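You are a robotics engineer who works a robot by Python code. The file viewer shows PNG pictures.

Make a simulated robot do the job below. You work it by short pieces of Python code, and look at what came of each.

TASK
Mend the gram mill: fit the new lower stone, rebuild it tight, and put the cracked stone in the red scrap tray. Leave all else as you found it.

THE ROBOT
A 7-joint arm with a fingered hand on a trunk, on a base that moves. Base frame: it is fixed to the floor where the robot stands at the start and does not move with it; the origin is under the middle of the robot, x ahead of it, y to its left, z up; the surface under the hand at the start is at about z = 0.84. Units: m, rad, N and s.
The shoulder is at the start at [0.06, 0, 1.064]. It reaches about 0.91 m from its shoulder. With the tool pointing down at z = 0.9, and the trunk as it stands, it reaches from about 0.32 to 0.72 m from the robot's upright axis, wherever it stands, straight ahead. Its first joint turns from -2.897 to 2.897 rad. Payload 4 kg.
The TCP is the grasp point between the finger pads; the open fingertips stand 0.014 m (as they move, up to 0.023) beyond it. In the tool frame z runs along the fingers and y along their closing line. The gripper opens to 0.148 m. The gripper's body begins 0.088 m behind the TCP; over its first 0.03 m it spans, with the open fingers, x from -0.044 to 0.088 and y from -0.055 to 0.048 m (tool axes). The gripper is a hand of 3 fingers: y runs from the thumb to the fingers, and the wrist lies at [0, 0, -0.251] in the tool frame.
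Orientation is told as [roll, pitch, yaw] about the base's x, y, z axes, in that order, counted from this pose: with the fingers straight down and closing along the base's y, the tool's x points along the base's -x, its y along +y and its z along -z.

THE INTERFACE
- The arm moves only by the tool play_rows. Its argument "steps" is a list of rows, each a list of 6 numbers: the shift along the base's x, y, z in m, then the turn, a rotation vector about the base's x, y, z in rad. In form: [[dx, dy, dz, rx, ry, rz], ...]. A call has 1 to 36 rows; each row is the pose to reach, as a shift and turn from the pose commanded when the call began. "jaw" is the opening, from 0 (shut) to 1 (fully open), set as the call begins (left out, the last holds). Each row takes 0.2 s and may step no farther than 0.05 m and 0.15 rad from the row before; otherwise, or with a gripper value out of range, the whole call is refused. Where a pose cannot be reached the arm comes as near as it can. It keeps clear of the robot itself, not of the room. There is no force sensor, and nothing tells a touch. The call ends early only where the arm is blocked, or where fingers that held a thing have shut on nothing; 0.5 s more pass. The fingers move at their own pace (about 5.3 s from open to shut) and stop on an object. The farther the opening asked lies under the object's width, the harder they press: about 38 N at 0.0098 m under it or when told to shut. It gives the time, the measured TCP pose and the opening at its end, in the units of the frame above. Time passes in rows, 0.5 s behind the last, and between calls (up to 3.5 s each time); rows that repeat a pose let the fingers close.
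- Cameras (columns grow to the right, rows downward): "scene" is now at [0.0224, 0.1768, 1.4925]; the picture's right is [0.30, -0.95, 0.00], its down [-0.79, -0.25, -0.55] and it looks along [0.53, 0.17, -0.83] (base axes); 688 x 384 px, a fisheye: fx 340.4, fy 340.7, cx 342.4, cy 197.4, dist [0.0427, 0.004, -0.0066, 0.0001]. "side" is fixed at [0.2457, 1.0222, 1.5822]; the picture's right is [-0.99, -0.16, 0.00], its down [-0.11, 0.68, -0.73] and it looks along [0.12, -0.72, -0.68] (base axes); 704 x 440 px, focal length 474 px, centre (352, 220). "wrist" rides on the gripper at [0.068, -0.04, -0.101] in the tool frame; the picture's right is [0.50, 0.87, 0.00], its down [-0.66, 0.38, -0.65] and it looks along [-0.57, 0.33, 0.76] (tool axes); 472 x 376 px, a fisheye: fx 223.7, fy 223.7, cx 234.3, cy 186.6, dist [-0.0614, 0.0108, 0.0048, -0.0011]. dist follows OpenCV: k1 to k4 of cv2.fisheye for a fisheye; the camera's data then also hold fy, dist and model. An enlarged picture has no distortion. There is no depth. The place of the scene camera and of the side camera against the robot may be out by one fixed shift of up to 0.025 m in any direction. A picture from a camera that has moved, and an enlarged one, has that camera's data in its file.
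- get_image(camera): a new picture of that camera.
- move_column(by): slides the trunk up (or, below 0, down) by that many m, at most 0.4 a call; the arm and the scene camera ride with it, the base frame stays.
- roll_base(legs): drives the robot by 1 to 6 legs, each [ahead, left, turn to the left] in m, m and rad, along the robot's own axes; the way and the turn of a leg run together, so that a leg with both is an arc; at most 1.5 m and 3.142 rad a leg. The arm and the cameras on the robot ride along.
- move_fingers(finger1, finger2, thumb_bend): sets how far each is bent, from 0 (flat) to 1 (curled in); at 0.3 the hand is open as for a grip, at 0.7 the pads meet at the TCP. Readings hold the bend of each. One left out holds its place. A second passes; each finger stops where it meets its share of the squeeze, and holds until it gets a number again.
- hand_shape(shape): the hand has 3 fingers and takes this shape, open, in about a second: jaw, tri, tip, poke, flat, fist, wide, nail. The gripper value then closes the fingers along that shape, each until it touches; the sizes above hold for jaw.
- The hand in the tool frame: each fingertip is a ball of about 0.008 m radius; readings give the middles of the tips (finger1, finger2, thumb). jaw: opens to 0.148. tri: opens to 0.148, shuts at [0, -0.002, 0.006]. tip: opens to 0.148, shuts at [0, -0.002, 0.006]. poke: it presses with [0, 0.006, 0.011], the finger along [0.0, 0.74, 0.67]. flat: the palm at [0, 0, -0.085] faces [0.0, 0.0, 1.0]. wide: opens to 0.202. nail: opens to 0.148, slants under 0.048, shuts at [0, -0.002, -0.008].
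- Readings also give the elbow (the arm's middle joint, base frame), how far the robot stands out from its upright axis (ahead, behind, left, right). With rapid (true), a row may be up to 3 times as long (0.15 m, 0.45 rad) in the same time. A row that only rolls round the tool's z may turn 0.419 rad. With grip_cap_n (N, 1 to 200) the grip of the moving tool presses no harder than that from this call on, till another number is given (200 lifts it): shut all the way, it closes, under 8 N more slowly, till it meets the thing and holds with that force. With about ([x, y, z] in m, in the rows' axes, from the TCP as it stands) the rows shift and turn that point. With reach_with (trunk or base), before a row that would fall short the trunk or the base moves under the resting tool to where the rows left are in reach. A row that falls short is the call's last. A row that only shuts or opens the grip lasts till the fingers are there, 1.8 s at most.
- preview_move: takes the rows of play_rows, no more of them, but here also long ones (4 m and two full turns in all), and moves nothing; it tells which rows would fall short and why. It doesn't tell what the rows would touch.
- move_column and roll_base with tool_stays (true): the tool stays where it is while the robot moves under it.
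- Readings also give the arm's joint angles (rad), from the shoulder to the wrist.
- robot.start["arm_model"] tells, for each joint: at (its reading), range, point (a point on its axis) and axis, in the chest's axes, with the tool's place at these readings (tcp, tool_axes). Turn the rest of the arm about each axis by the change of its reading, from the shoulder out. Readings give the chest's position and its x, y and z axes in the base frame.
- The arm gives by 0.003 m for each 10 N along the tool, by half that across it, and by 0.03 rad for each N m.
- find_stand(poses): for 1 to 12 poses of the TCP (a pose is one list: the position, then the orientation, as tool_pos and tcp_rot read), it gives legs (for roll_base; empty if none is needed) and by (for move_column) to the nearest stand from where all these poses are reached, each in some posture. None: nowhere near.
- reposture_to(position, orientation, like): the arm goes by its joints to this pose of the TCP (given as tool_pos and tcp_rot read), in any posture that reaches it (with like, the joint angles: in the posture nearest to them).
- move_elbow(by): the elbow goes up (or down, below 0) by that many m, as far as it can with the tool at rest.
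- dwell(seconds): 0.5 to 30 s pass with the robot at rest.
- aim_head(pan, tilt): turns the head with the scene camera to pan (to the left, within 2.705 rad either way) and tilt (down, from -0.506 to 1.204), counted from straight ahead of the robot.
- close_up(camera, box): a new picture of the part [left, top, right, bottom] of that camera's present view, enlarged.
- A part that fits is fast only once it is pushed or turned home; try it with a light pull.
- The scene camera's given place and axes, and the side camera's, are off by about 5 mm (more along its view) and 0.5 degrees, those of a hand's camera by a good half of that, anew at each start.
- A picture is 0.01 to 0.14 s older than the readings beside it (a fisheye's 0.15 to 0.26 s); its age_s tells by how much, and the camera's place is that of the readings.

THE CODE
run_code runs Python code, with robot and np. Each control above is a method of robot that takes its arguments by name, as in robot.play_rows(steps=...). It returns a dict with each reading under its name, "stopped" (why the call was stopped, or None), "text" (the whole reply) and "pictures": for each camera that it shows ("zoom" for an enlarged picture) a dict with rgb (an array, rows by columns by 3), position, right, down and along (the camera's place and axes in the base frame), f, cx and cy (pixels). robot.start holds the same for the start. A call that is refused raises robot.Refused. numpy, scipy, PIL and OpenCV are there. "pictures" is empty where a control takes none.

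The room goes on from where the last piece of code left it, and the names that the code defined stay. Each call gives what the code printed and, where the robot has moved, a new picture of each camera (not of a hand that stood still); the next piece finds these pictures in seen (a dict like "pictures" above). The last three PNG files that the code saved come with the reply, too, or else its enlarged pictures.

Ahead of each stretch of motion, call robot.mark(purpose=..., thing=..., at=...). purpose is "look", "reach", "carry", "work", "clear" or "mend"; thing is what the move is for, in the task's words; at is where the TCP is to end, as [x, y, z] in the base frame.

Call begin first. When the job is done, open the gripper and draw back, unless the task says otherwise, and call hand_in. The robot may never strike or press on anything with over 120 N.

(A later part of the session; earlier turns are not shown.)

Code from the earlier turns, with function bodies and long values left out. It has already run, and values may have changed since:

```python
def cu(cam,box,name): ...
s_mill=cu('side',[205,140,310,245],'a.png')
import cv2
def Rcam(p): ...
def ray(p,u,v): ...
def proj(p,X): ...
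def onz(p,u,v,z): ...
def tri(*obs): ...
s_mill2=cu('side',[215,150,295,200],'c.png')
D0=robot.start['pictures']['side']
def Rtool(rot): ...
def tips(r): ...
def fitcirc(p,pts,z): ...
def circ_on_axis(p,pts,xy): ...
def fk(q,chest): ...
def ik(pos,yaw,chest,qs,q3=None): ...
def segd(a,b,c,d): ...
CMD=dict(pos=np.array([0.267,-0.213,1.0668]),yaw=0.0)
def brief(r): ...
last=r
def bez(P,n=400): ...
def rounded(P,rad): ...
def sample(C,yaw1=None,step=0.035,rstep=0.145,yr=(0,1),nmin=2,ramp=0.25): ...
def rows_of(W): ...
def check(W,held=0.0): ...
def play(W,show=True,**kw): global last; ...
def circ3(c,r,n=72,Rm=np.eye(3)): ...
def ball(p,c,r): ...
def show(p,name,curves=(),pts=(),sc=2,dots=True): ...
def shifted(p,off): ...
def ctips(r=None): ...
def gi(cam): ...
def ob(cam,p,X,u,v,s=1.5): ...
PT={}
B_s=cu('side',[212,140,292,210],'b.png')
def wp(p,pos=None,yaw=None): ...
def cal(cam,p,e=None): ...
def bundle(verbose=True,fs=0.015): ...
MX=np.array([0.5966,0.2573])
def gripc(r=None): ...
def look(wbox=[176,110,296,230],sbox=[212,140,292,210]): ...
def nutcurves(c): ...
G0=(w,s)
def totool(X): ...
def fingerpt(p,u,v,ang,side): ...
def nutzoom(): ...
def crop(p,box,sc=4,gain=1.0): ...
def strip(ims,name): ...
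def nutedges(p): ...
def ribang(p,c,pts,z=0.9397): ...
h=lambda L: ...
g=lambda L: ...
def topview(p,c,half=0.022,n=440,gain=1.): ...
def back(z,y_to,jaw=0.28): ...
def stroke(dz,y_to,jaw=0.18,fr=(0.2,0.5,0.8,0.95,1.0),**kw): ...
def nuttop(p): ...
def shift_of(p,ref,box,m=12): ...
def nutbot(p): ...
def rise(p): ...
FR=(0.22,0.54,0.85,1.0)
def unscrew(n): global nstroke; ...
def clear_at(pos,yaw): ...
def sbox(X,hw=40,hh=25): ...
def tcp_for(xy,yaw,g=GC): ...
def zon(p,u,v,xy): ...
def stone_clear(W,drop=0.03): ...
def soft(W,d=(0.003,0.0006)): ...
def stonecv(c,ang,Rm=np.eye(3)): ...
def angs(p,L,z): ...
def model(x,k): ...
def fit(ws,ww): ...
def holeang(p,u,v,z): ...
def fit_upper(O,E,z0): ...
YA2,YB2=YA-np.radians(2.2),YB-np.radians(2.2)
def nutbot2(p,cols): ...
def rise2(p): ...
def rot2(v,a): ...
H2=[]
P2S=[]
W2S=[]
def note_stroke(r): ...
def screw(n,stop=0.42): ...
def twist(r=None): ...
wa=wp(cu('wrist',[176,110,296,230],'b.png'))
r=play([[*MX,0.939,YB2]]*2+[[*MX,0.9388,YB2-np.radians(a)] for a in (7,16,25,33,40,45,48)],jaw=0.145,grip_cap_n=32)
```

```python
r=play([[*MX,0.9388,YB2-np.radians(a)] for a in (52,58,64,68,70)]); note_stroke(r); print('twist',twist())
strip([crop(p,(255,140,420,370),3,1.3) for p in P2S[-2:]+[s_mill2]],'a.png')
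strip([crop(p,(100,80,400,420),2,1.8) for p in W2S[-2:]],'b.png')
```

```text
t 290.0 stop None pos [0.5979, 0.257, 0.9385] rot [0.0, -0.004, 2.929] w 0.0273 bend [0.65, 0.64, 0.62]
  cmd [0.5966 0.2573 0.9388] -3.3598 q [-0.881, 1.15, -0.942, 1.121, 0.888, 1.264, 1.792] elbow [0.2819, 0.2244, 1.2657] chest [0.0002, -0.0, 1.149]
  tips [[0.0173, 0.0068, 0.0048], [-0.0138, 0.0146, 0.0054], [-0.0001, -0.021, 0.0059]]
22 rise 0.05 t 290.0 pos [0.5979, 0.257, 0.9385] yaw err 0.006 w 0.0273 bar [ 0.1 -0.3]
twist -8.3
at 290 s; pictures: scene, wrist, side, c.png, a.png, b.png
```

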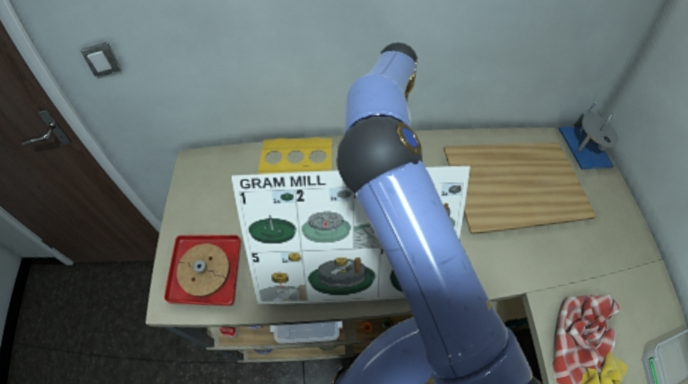

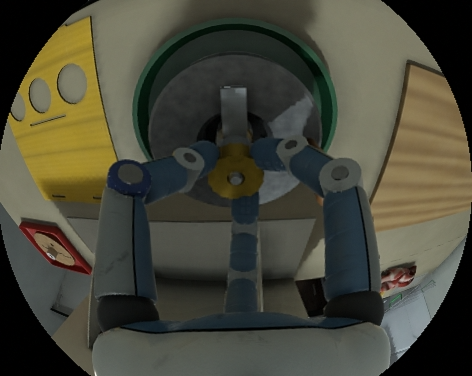

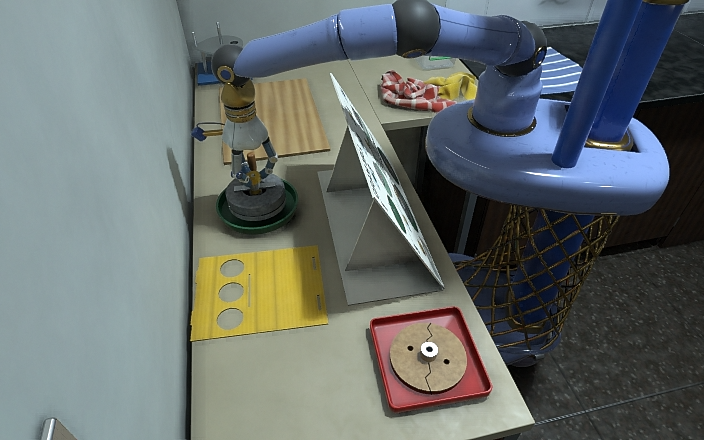

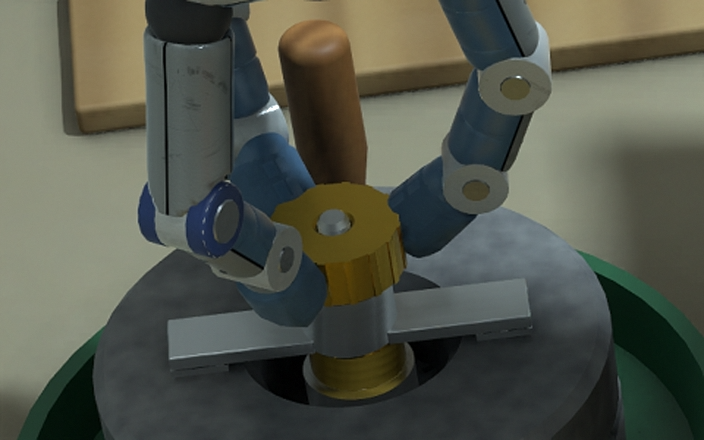

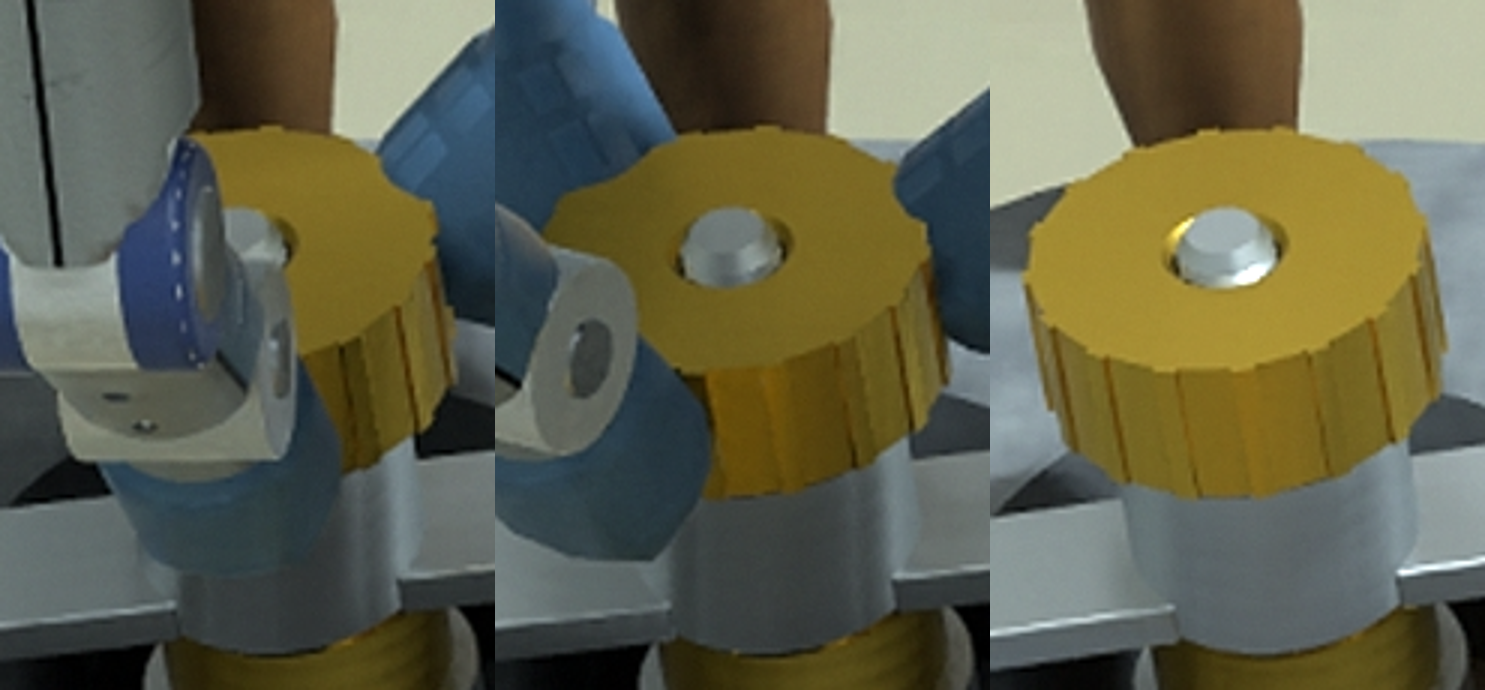

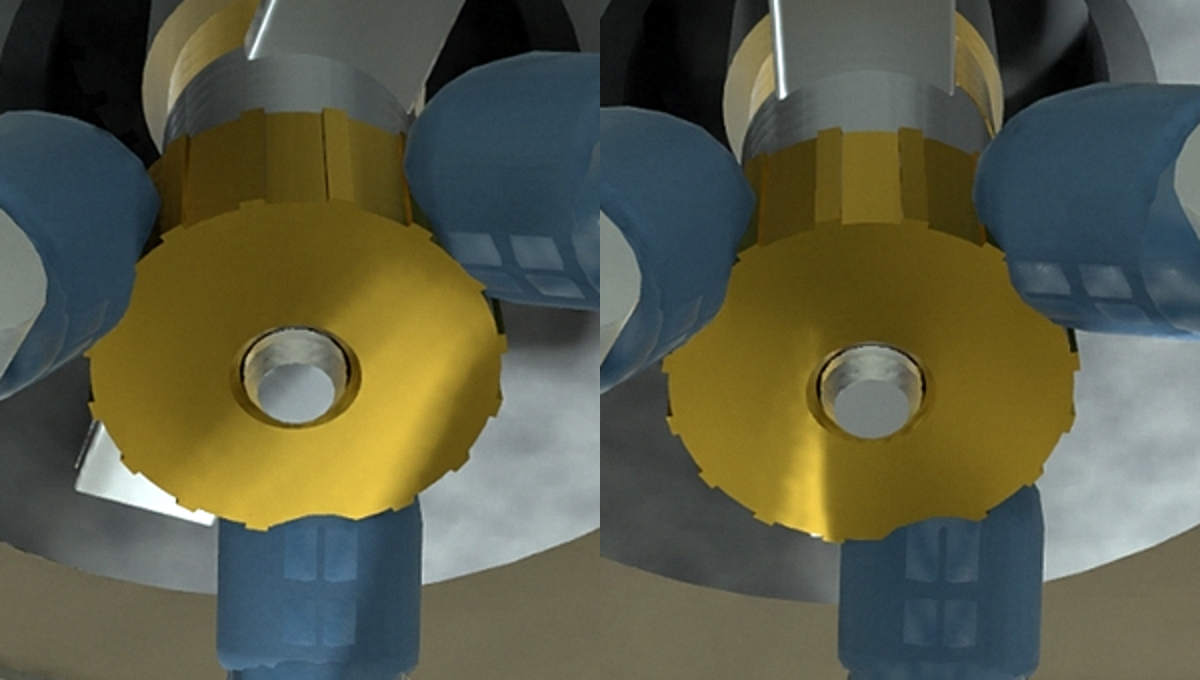

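```python
sN=cu('side',[212,140,292,210],'c.png')
strip([crop(p,(300,180,420,320),5,1.4) for p in (G0[1],sN)],'a.png')
strip([crop(p,(195,235,280,315),8,2.2) for p in (G0[0],W2S[-1])],'b.png')
def ecc(a,b,box):
    l,t,rr,bt=box
    def g(p):
        x=p['rgb'].astype(np.float32); return cv2.GaussianBlur((x[...,0]-x[...,2])/(x.sum(2)+10),(0,0),0.8)
    A,B=g(a),g(b); m=8
    res=cv2.matchTemplate(cv2.resize(B[t-m:bt+m,l-m:rr+m],None,fx=8,fy=8,interpolation=cv2.INTER_CUBIC),cv2.resize(A[t:bt,l:rr],None,fx=8,fy=8,interpolation=cv2.INTER_CUBIC),cv2.TM_CCOEFF_NORMED)
    j,i=np.unravel_index(res.argmax(),res.shape); return (i/8-m,j/8-m,round(float(res.max()),2))
def greyarea(p,box):
    l,t,rr,b=box; x=p['rgb'][t:b,l:rr].astype(float); y=(x[...,0]-x[...,2])/(x.sum(2)+10); return float(np.clip((np.median(y)*0.5-y)*15+0.5,0,1).sum())
def edge_y(p,cols,y0,y1):
    x=p['rgb'].astype(float); y=(x[...,0]-x[...,2]); out=[]
    for c in cols:
        col=y[y0:y1,c]; hi=np.median(col[:3]); lo=np.median(col[-3:]); out.append(y0+np.clip((col-lo)/(hi-lo),0,1).sum())
    return np.array(out)
k=np.abs(np.diff(proj(cal('side',sN),[PT['nut'],PT['nut']+[0,0,0.001]]),axis=0)[0,1])
for nm,q in (('B_s',B_s),('G0',G0[1])):
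    print(nm,'nut higher now by mm',np.mean(edge_y(q,range(356,380),271,287)-edge_y(sN,range(356,380),271,287))/k)
def phase(p):
    q=cal('wrist',p); pos,yaw=p['cmd']; best=None
    x=p['rgb'].astype(np.float32); y=(x[...,0]-x[...,2])/(x.sum(2)+10); y[:int(280)]=0
    g=cv2.GaussianBlur(x[...,0],(0,0),0.7)
    return None
print([round(v,2) for v in H2])
```

```text
B_s nut higher now by mm 0.005817661788166438
G0 nut higher now by mm 0.020872872479013538
[4.71, 4.4, 4.15, 4.06, 3.81, 3.53, 3.3, 3.1, 2.79, 2.57, 2.3, 2.06, 1.85, 1.65, 1.37, 1.11, 0.88, 0.61, 0.37, 0.08, 18.65, 0.05]
at 290 s; pictures: c.png, a.png, b.png
```

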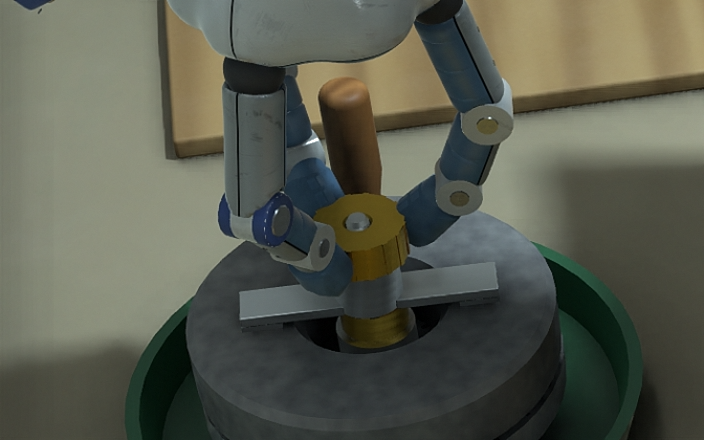

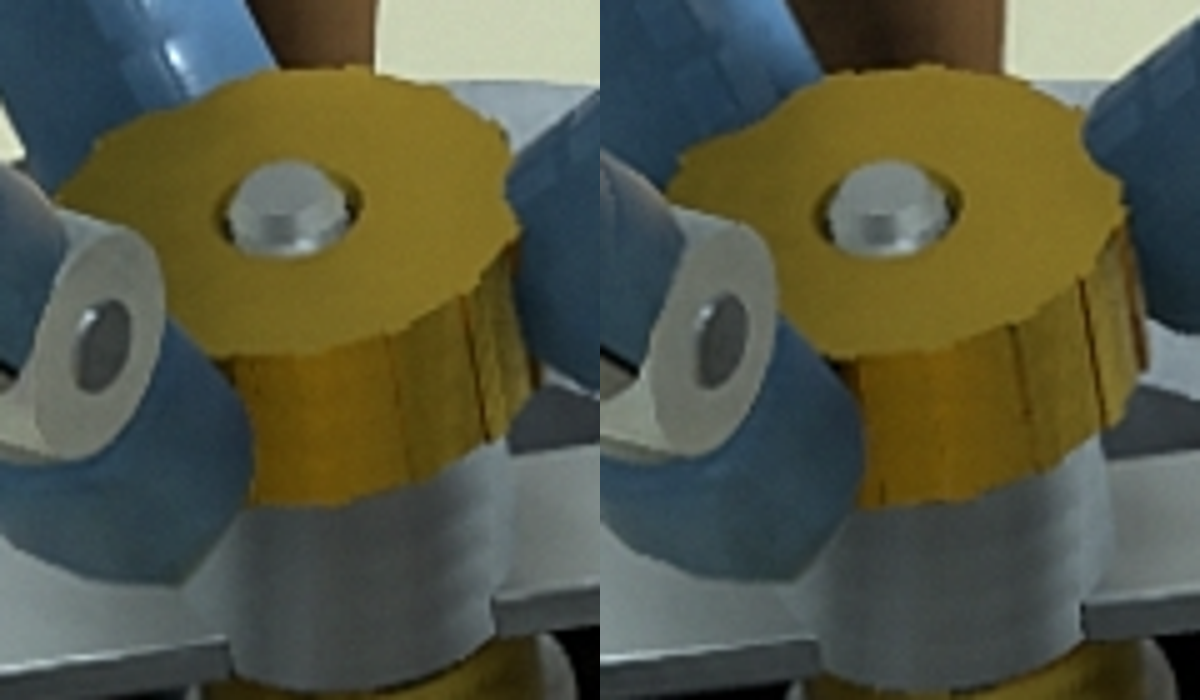

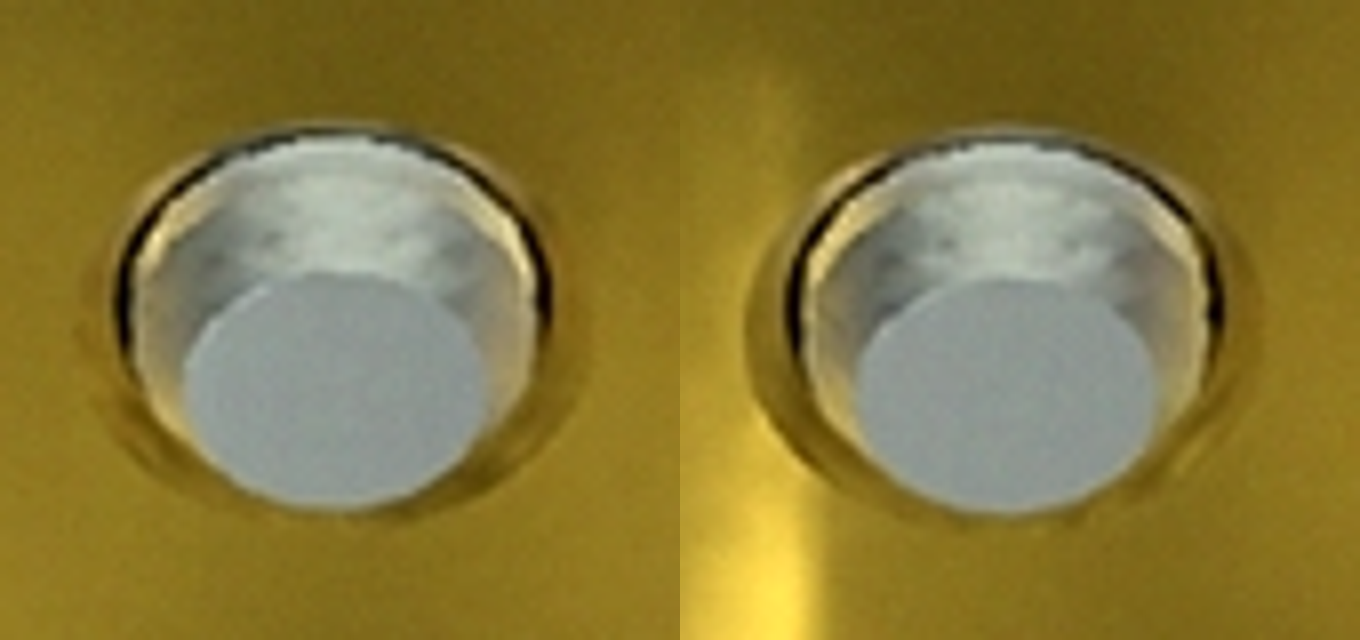

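```python
r=back(0.9388,np.radians(-157),jaw=0.27); wa=wp(cu('wrist',[176,110,296,230],'b.png'))
y0=CMD['yaw']
r=play([[*MX,0.9388,y0]]*2+[[*MX,0.9388+dz,y0-np.radians(a)] for a,dz in ((5,0),(12,0),(19,0),(26,0),(31,0.0004),(34,0.0012))],jaw=0.08,grip_cap_n=55); note_stroke(r); print('twist',twist())
strip([crop(p,(255,140,420,370),3,1.3) for p in P2S[-2:]+[s_mill2]],'a.png')
strip([crop(p,(100,80,400,420),2,1.8) for p in (wa,W2S[-1])],'b.png')
```

```text
t 294.9 stop None pos [0.5973, 0.2592, 0.9375] rot [0.0, -0.003, 2.964] w 0.028 bend [0.66, 0.65, 0.63]
  cmd [0.5966 0.2573 0.94  ] -3.3336 q [-0.892, 1.155, -0.951, 1.127, 0.901, 1.262, 1.758] elbow [0.2838, 0.2282, 1.2648] chest [0.001, 0.0017, 1.1487]
  tips [[0.0202, -0.0009, 0.0022], [-0.012, 0.0178, 0.004], [0.0, -0.0178, 0.0044]]
23 rise 0.03 t 294.9 pos [0.5973, 0.2592, 0.9375] yaw err 0.014 w 0.028 bar [ 0.2 -0.2]
twist -20.6
at 295 s; pictures: scene, wrist, side, c.png, a.png, b.png
```

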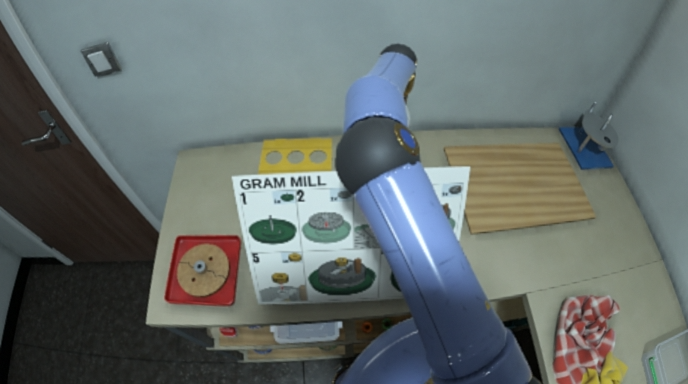

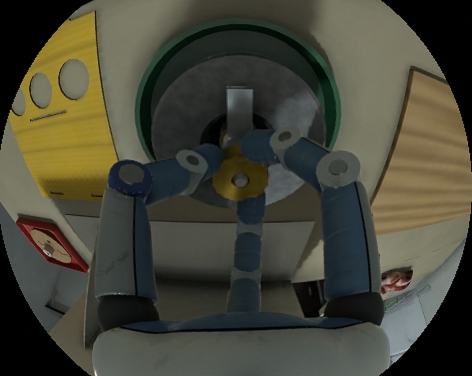

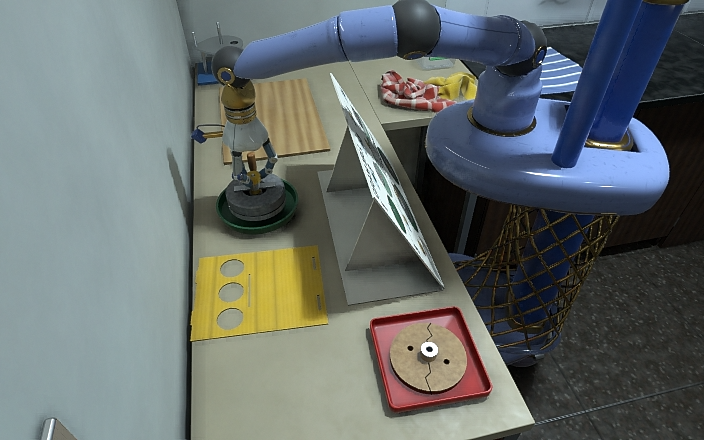

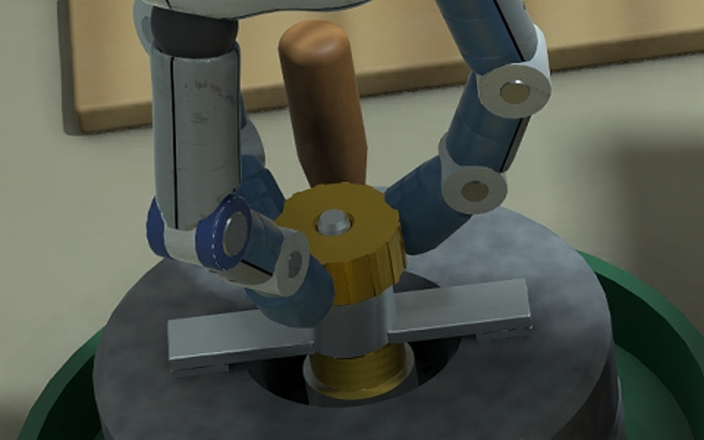

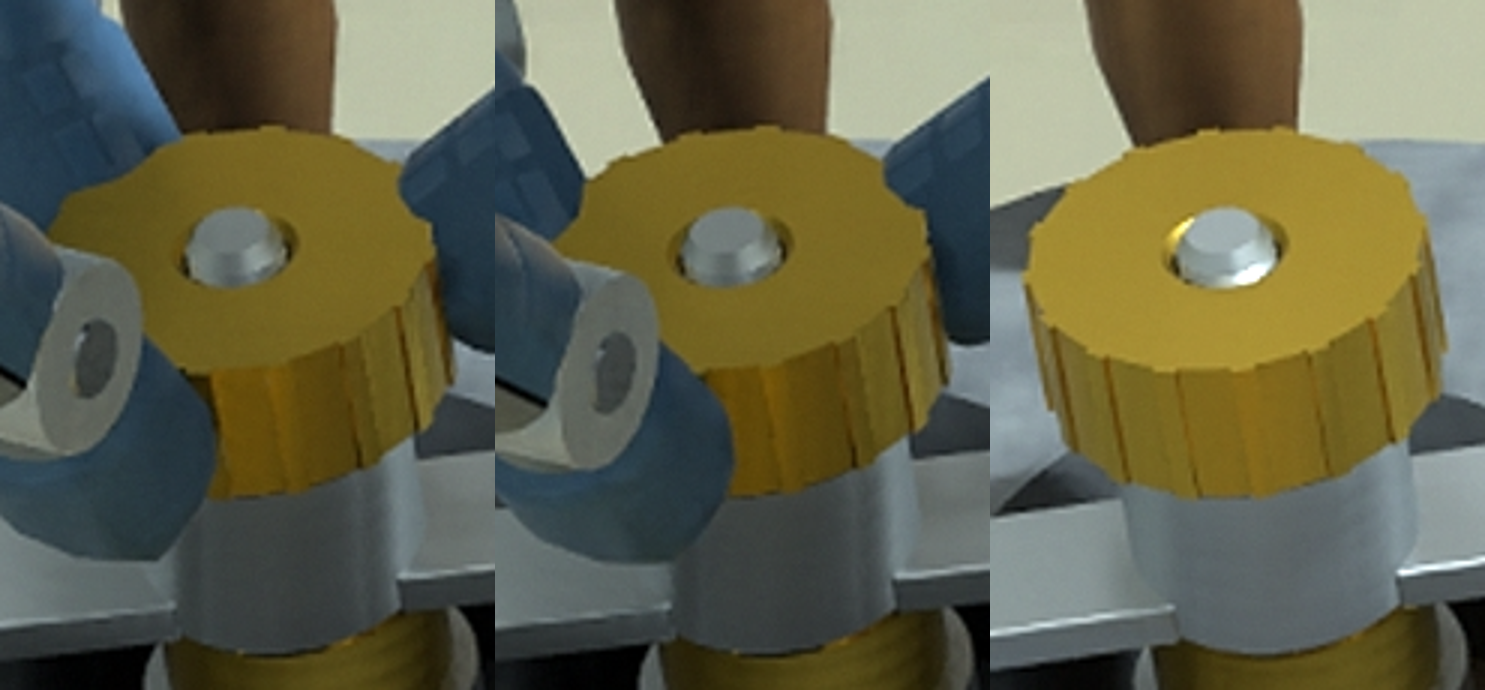

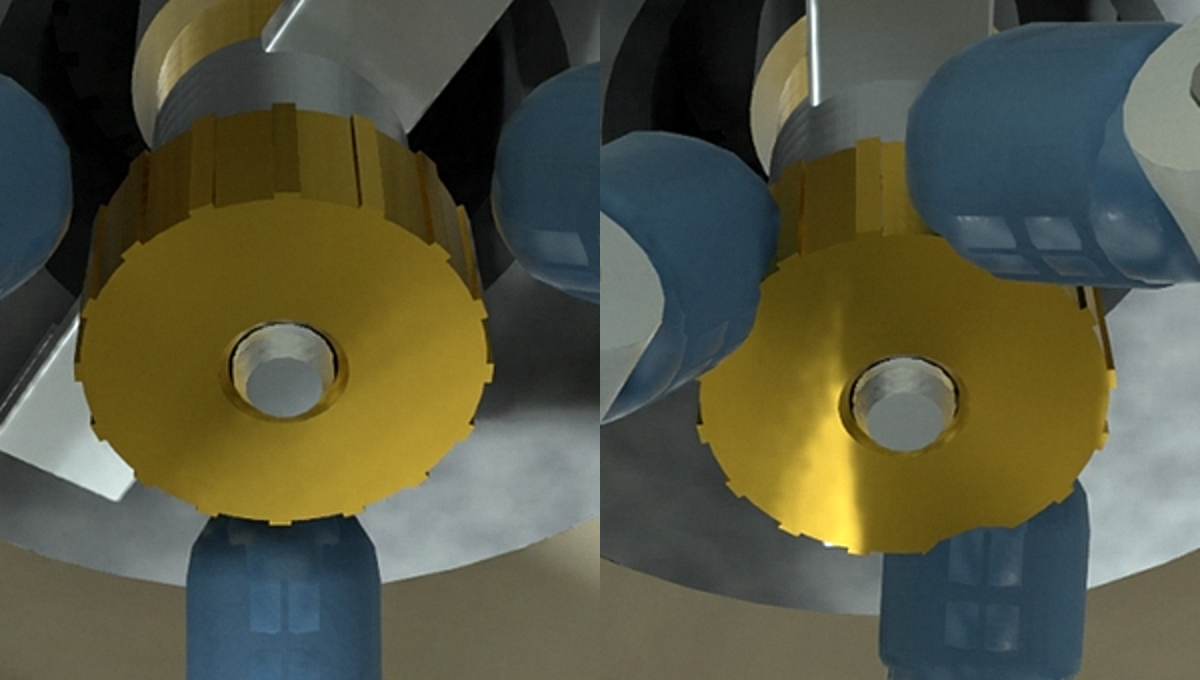

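```python
END=np.array([0.57,-0.09,1.10])
robot.mark(purpose='clear',thing='gram mill',at=END.tolist())
yy=CMD['yaw']
r=play([[*MX,0.94,yy],[*MX,0.943,yy],[*MX,0.953,yy]],jaw=0.31,grip_cap_n=200,show=False)
C=rounded([CMD['pos'],[*MX,1.04],[0.635,0.08,1.07],END],[0.04,0.09])
W=sample(C,step=0.034,ramp=0.35); check(W)
r=play(W,jaw=1.0)
F1=cu('side',[205,140,310,245],'a.png'); F2=nutzoom(); F3=cu('scene',[345,120,425,190],'c.png'); F4=cu('side',[350,280,510,420],'c.png')
strip([crop(s_mill,(150,30,550,420),2),crop(F1,(150,30,550,420),2)],'a.png')
strip([crop(s_mill2,(255,160,430,420),3),crop(F2,(255,160,430,420),3),crop(F3,(100,200,600,480),1)],'b.png')
print('rise',rise(F2),rise2(F2))
DF=gi('side')
for nm,box in dict(card=(335,150,420,300),tray=(440,370,500,412),yellow=(195,240,335,340),board=(215,120,235,168),blue=(195,40,256,88),cloth=(378,68,440,115),box=(406,30,462,70)).items(): print(nm,shift_of(DF,D0,box,m=6))
```

```text
rows 18 forearm axis to card 0.141 tool axis to card 0.17 ik err 0.0 q end [-0.47  0.78 -1.11  1.38  0.7   1.4   1.13]
t 300.8 stop None pos [0.5711, -0.092, 1.1001] rot [0.001, -0.002, 2.947] w 0.1481 bend [0.3, 0.3, 0.3]
  cmd [ 0.57 -0.09  1.1 ] -3.3336 q [-0.463, 0.782, -1.114, 1.37, 0.695, 1.408, 1.127] elbow [0.2936, 0.0825, 1.3766] chest [-0.0005, -0.0004, 1.1492]
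  tips [[0.071, 0.0408, 0.006], [-0.0711, 0.0407, 0.0054], [0.0, -0.0821, 0.0058]]
rise 0.03769093175884708 0.06481395549003319
card (array([-0.022 ,  0.0178]), 0.9601471424102783)
tray (array([-0.0071,  0.024 ]), 0.9033784866333008)
yellow (array([ 0.0026, -0.0096]), 0.99917072057724)
board (array([ 0.0859, -0.0234]), 0.4202762842178345)
blue (array([ 0.0349, -0.0004]), 0.9968419671058655)
cloth (array([ 0.0233, -0.0763]), 0.8341840505599976)
box (array([0.0254, 0.0057]), 0.7953494191169739)
at 301 s; pictures: scene, wrist, side, c.png, a.png, b.png
```

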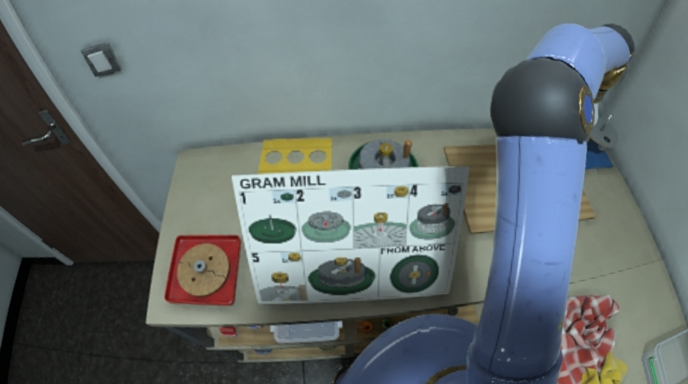

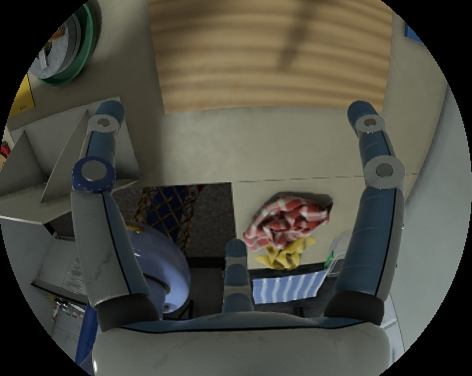

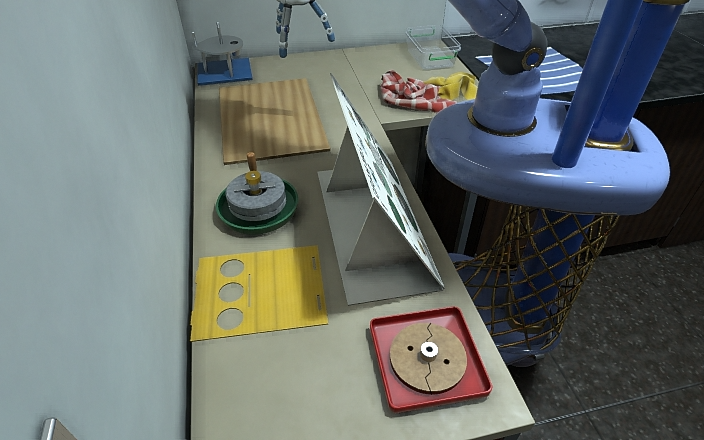

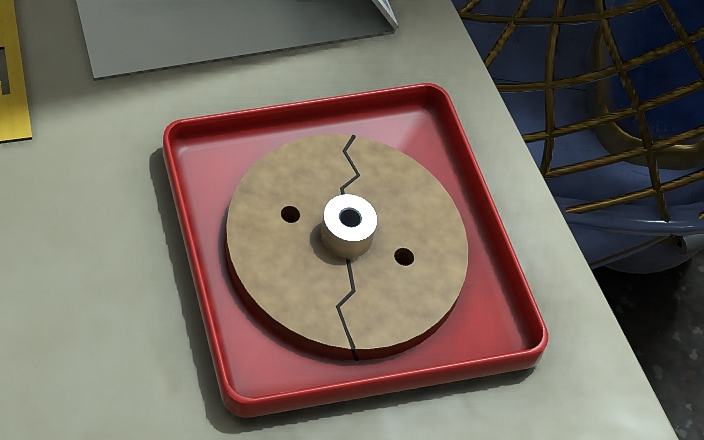

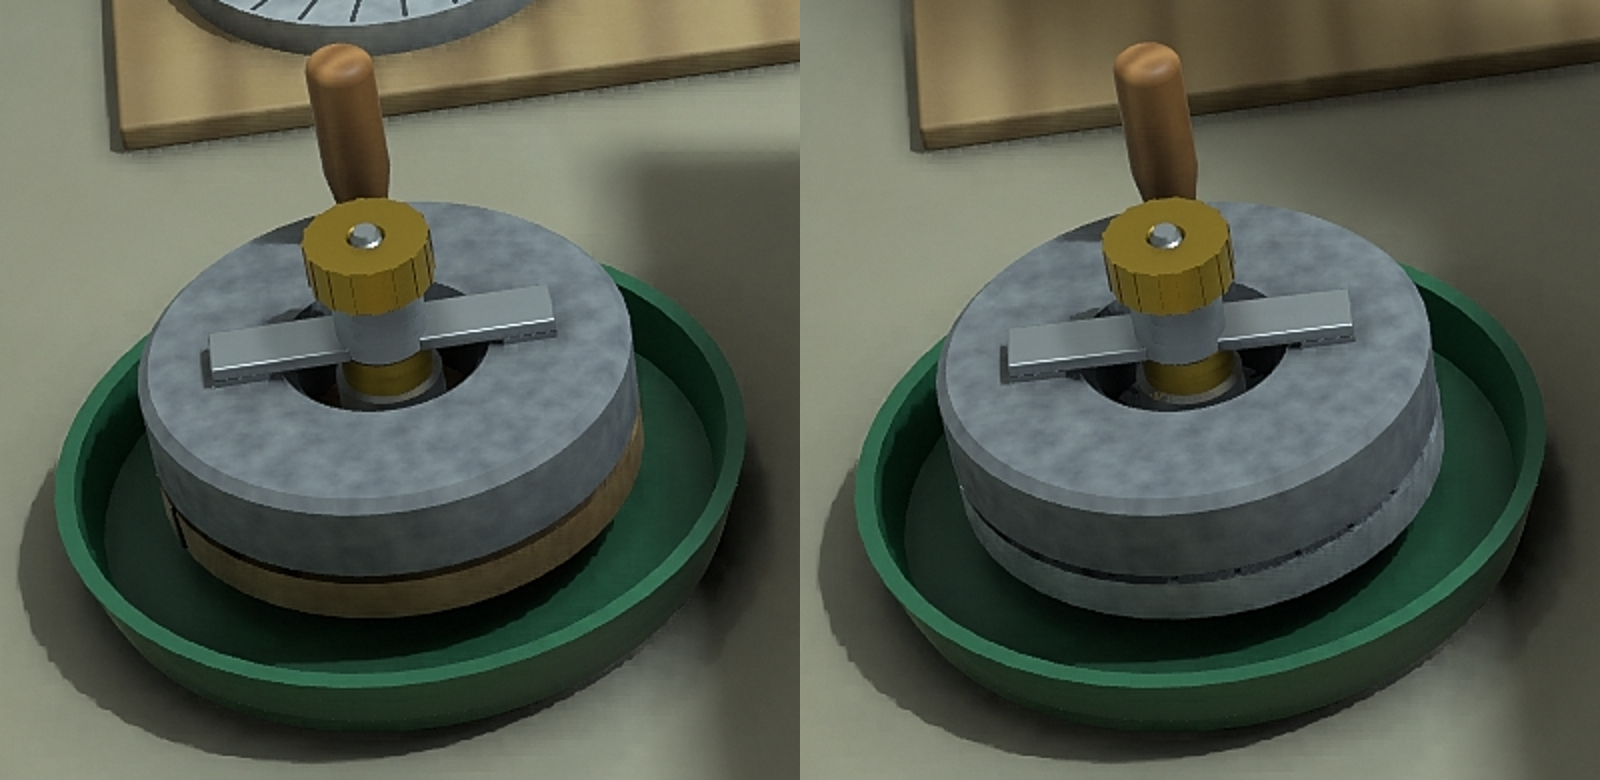

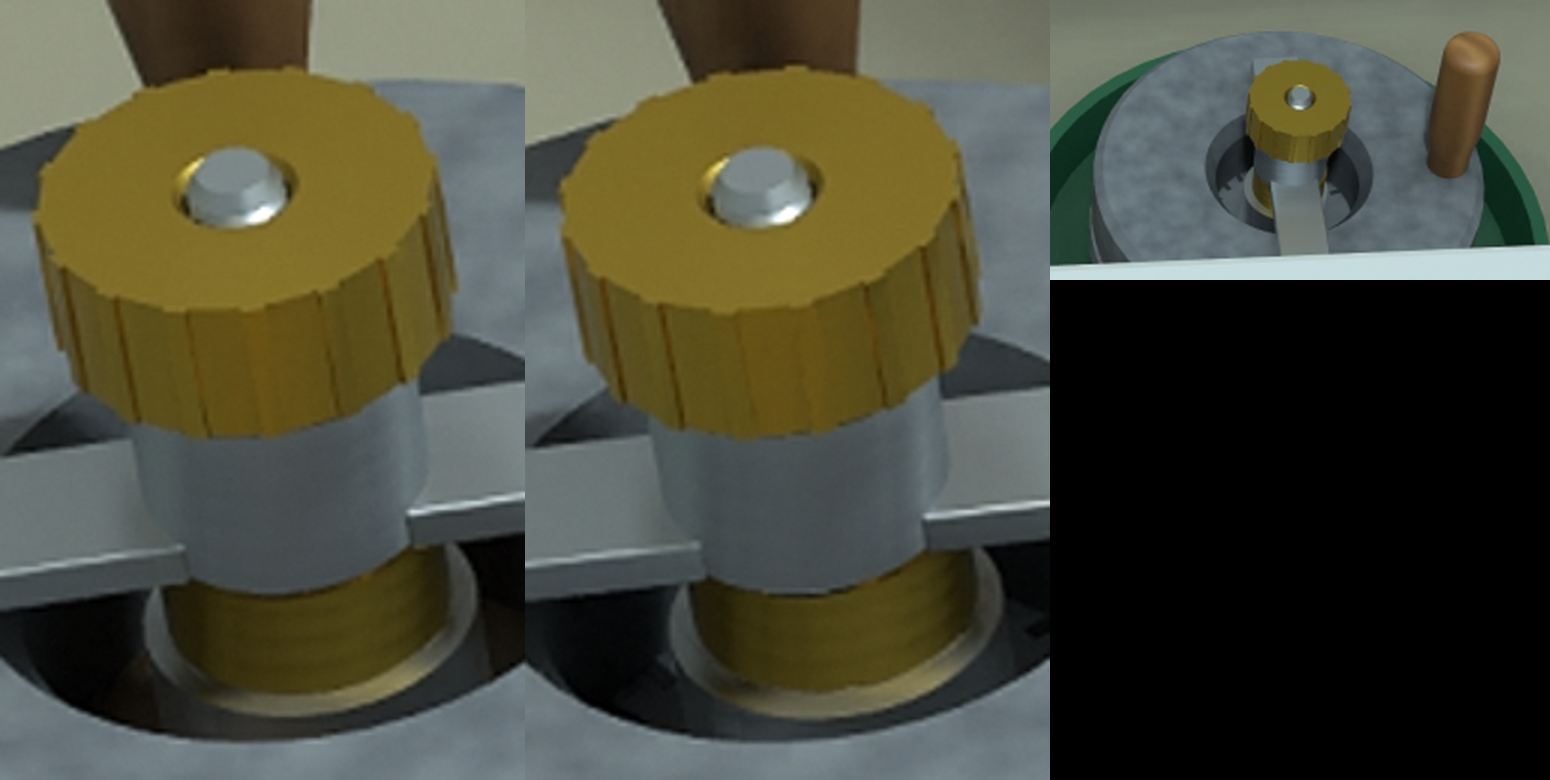

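Request:
hand_in()

```text
Handed in.
```

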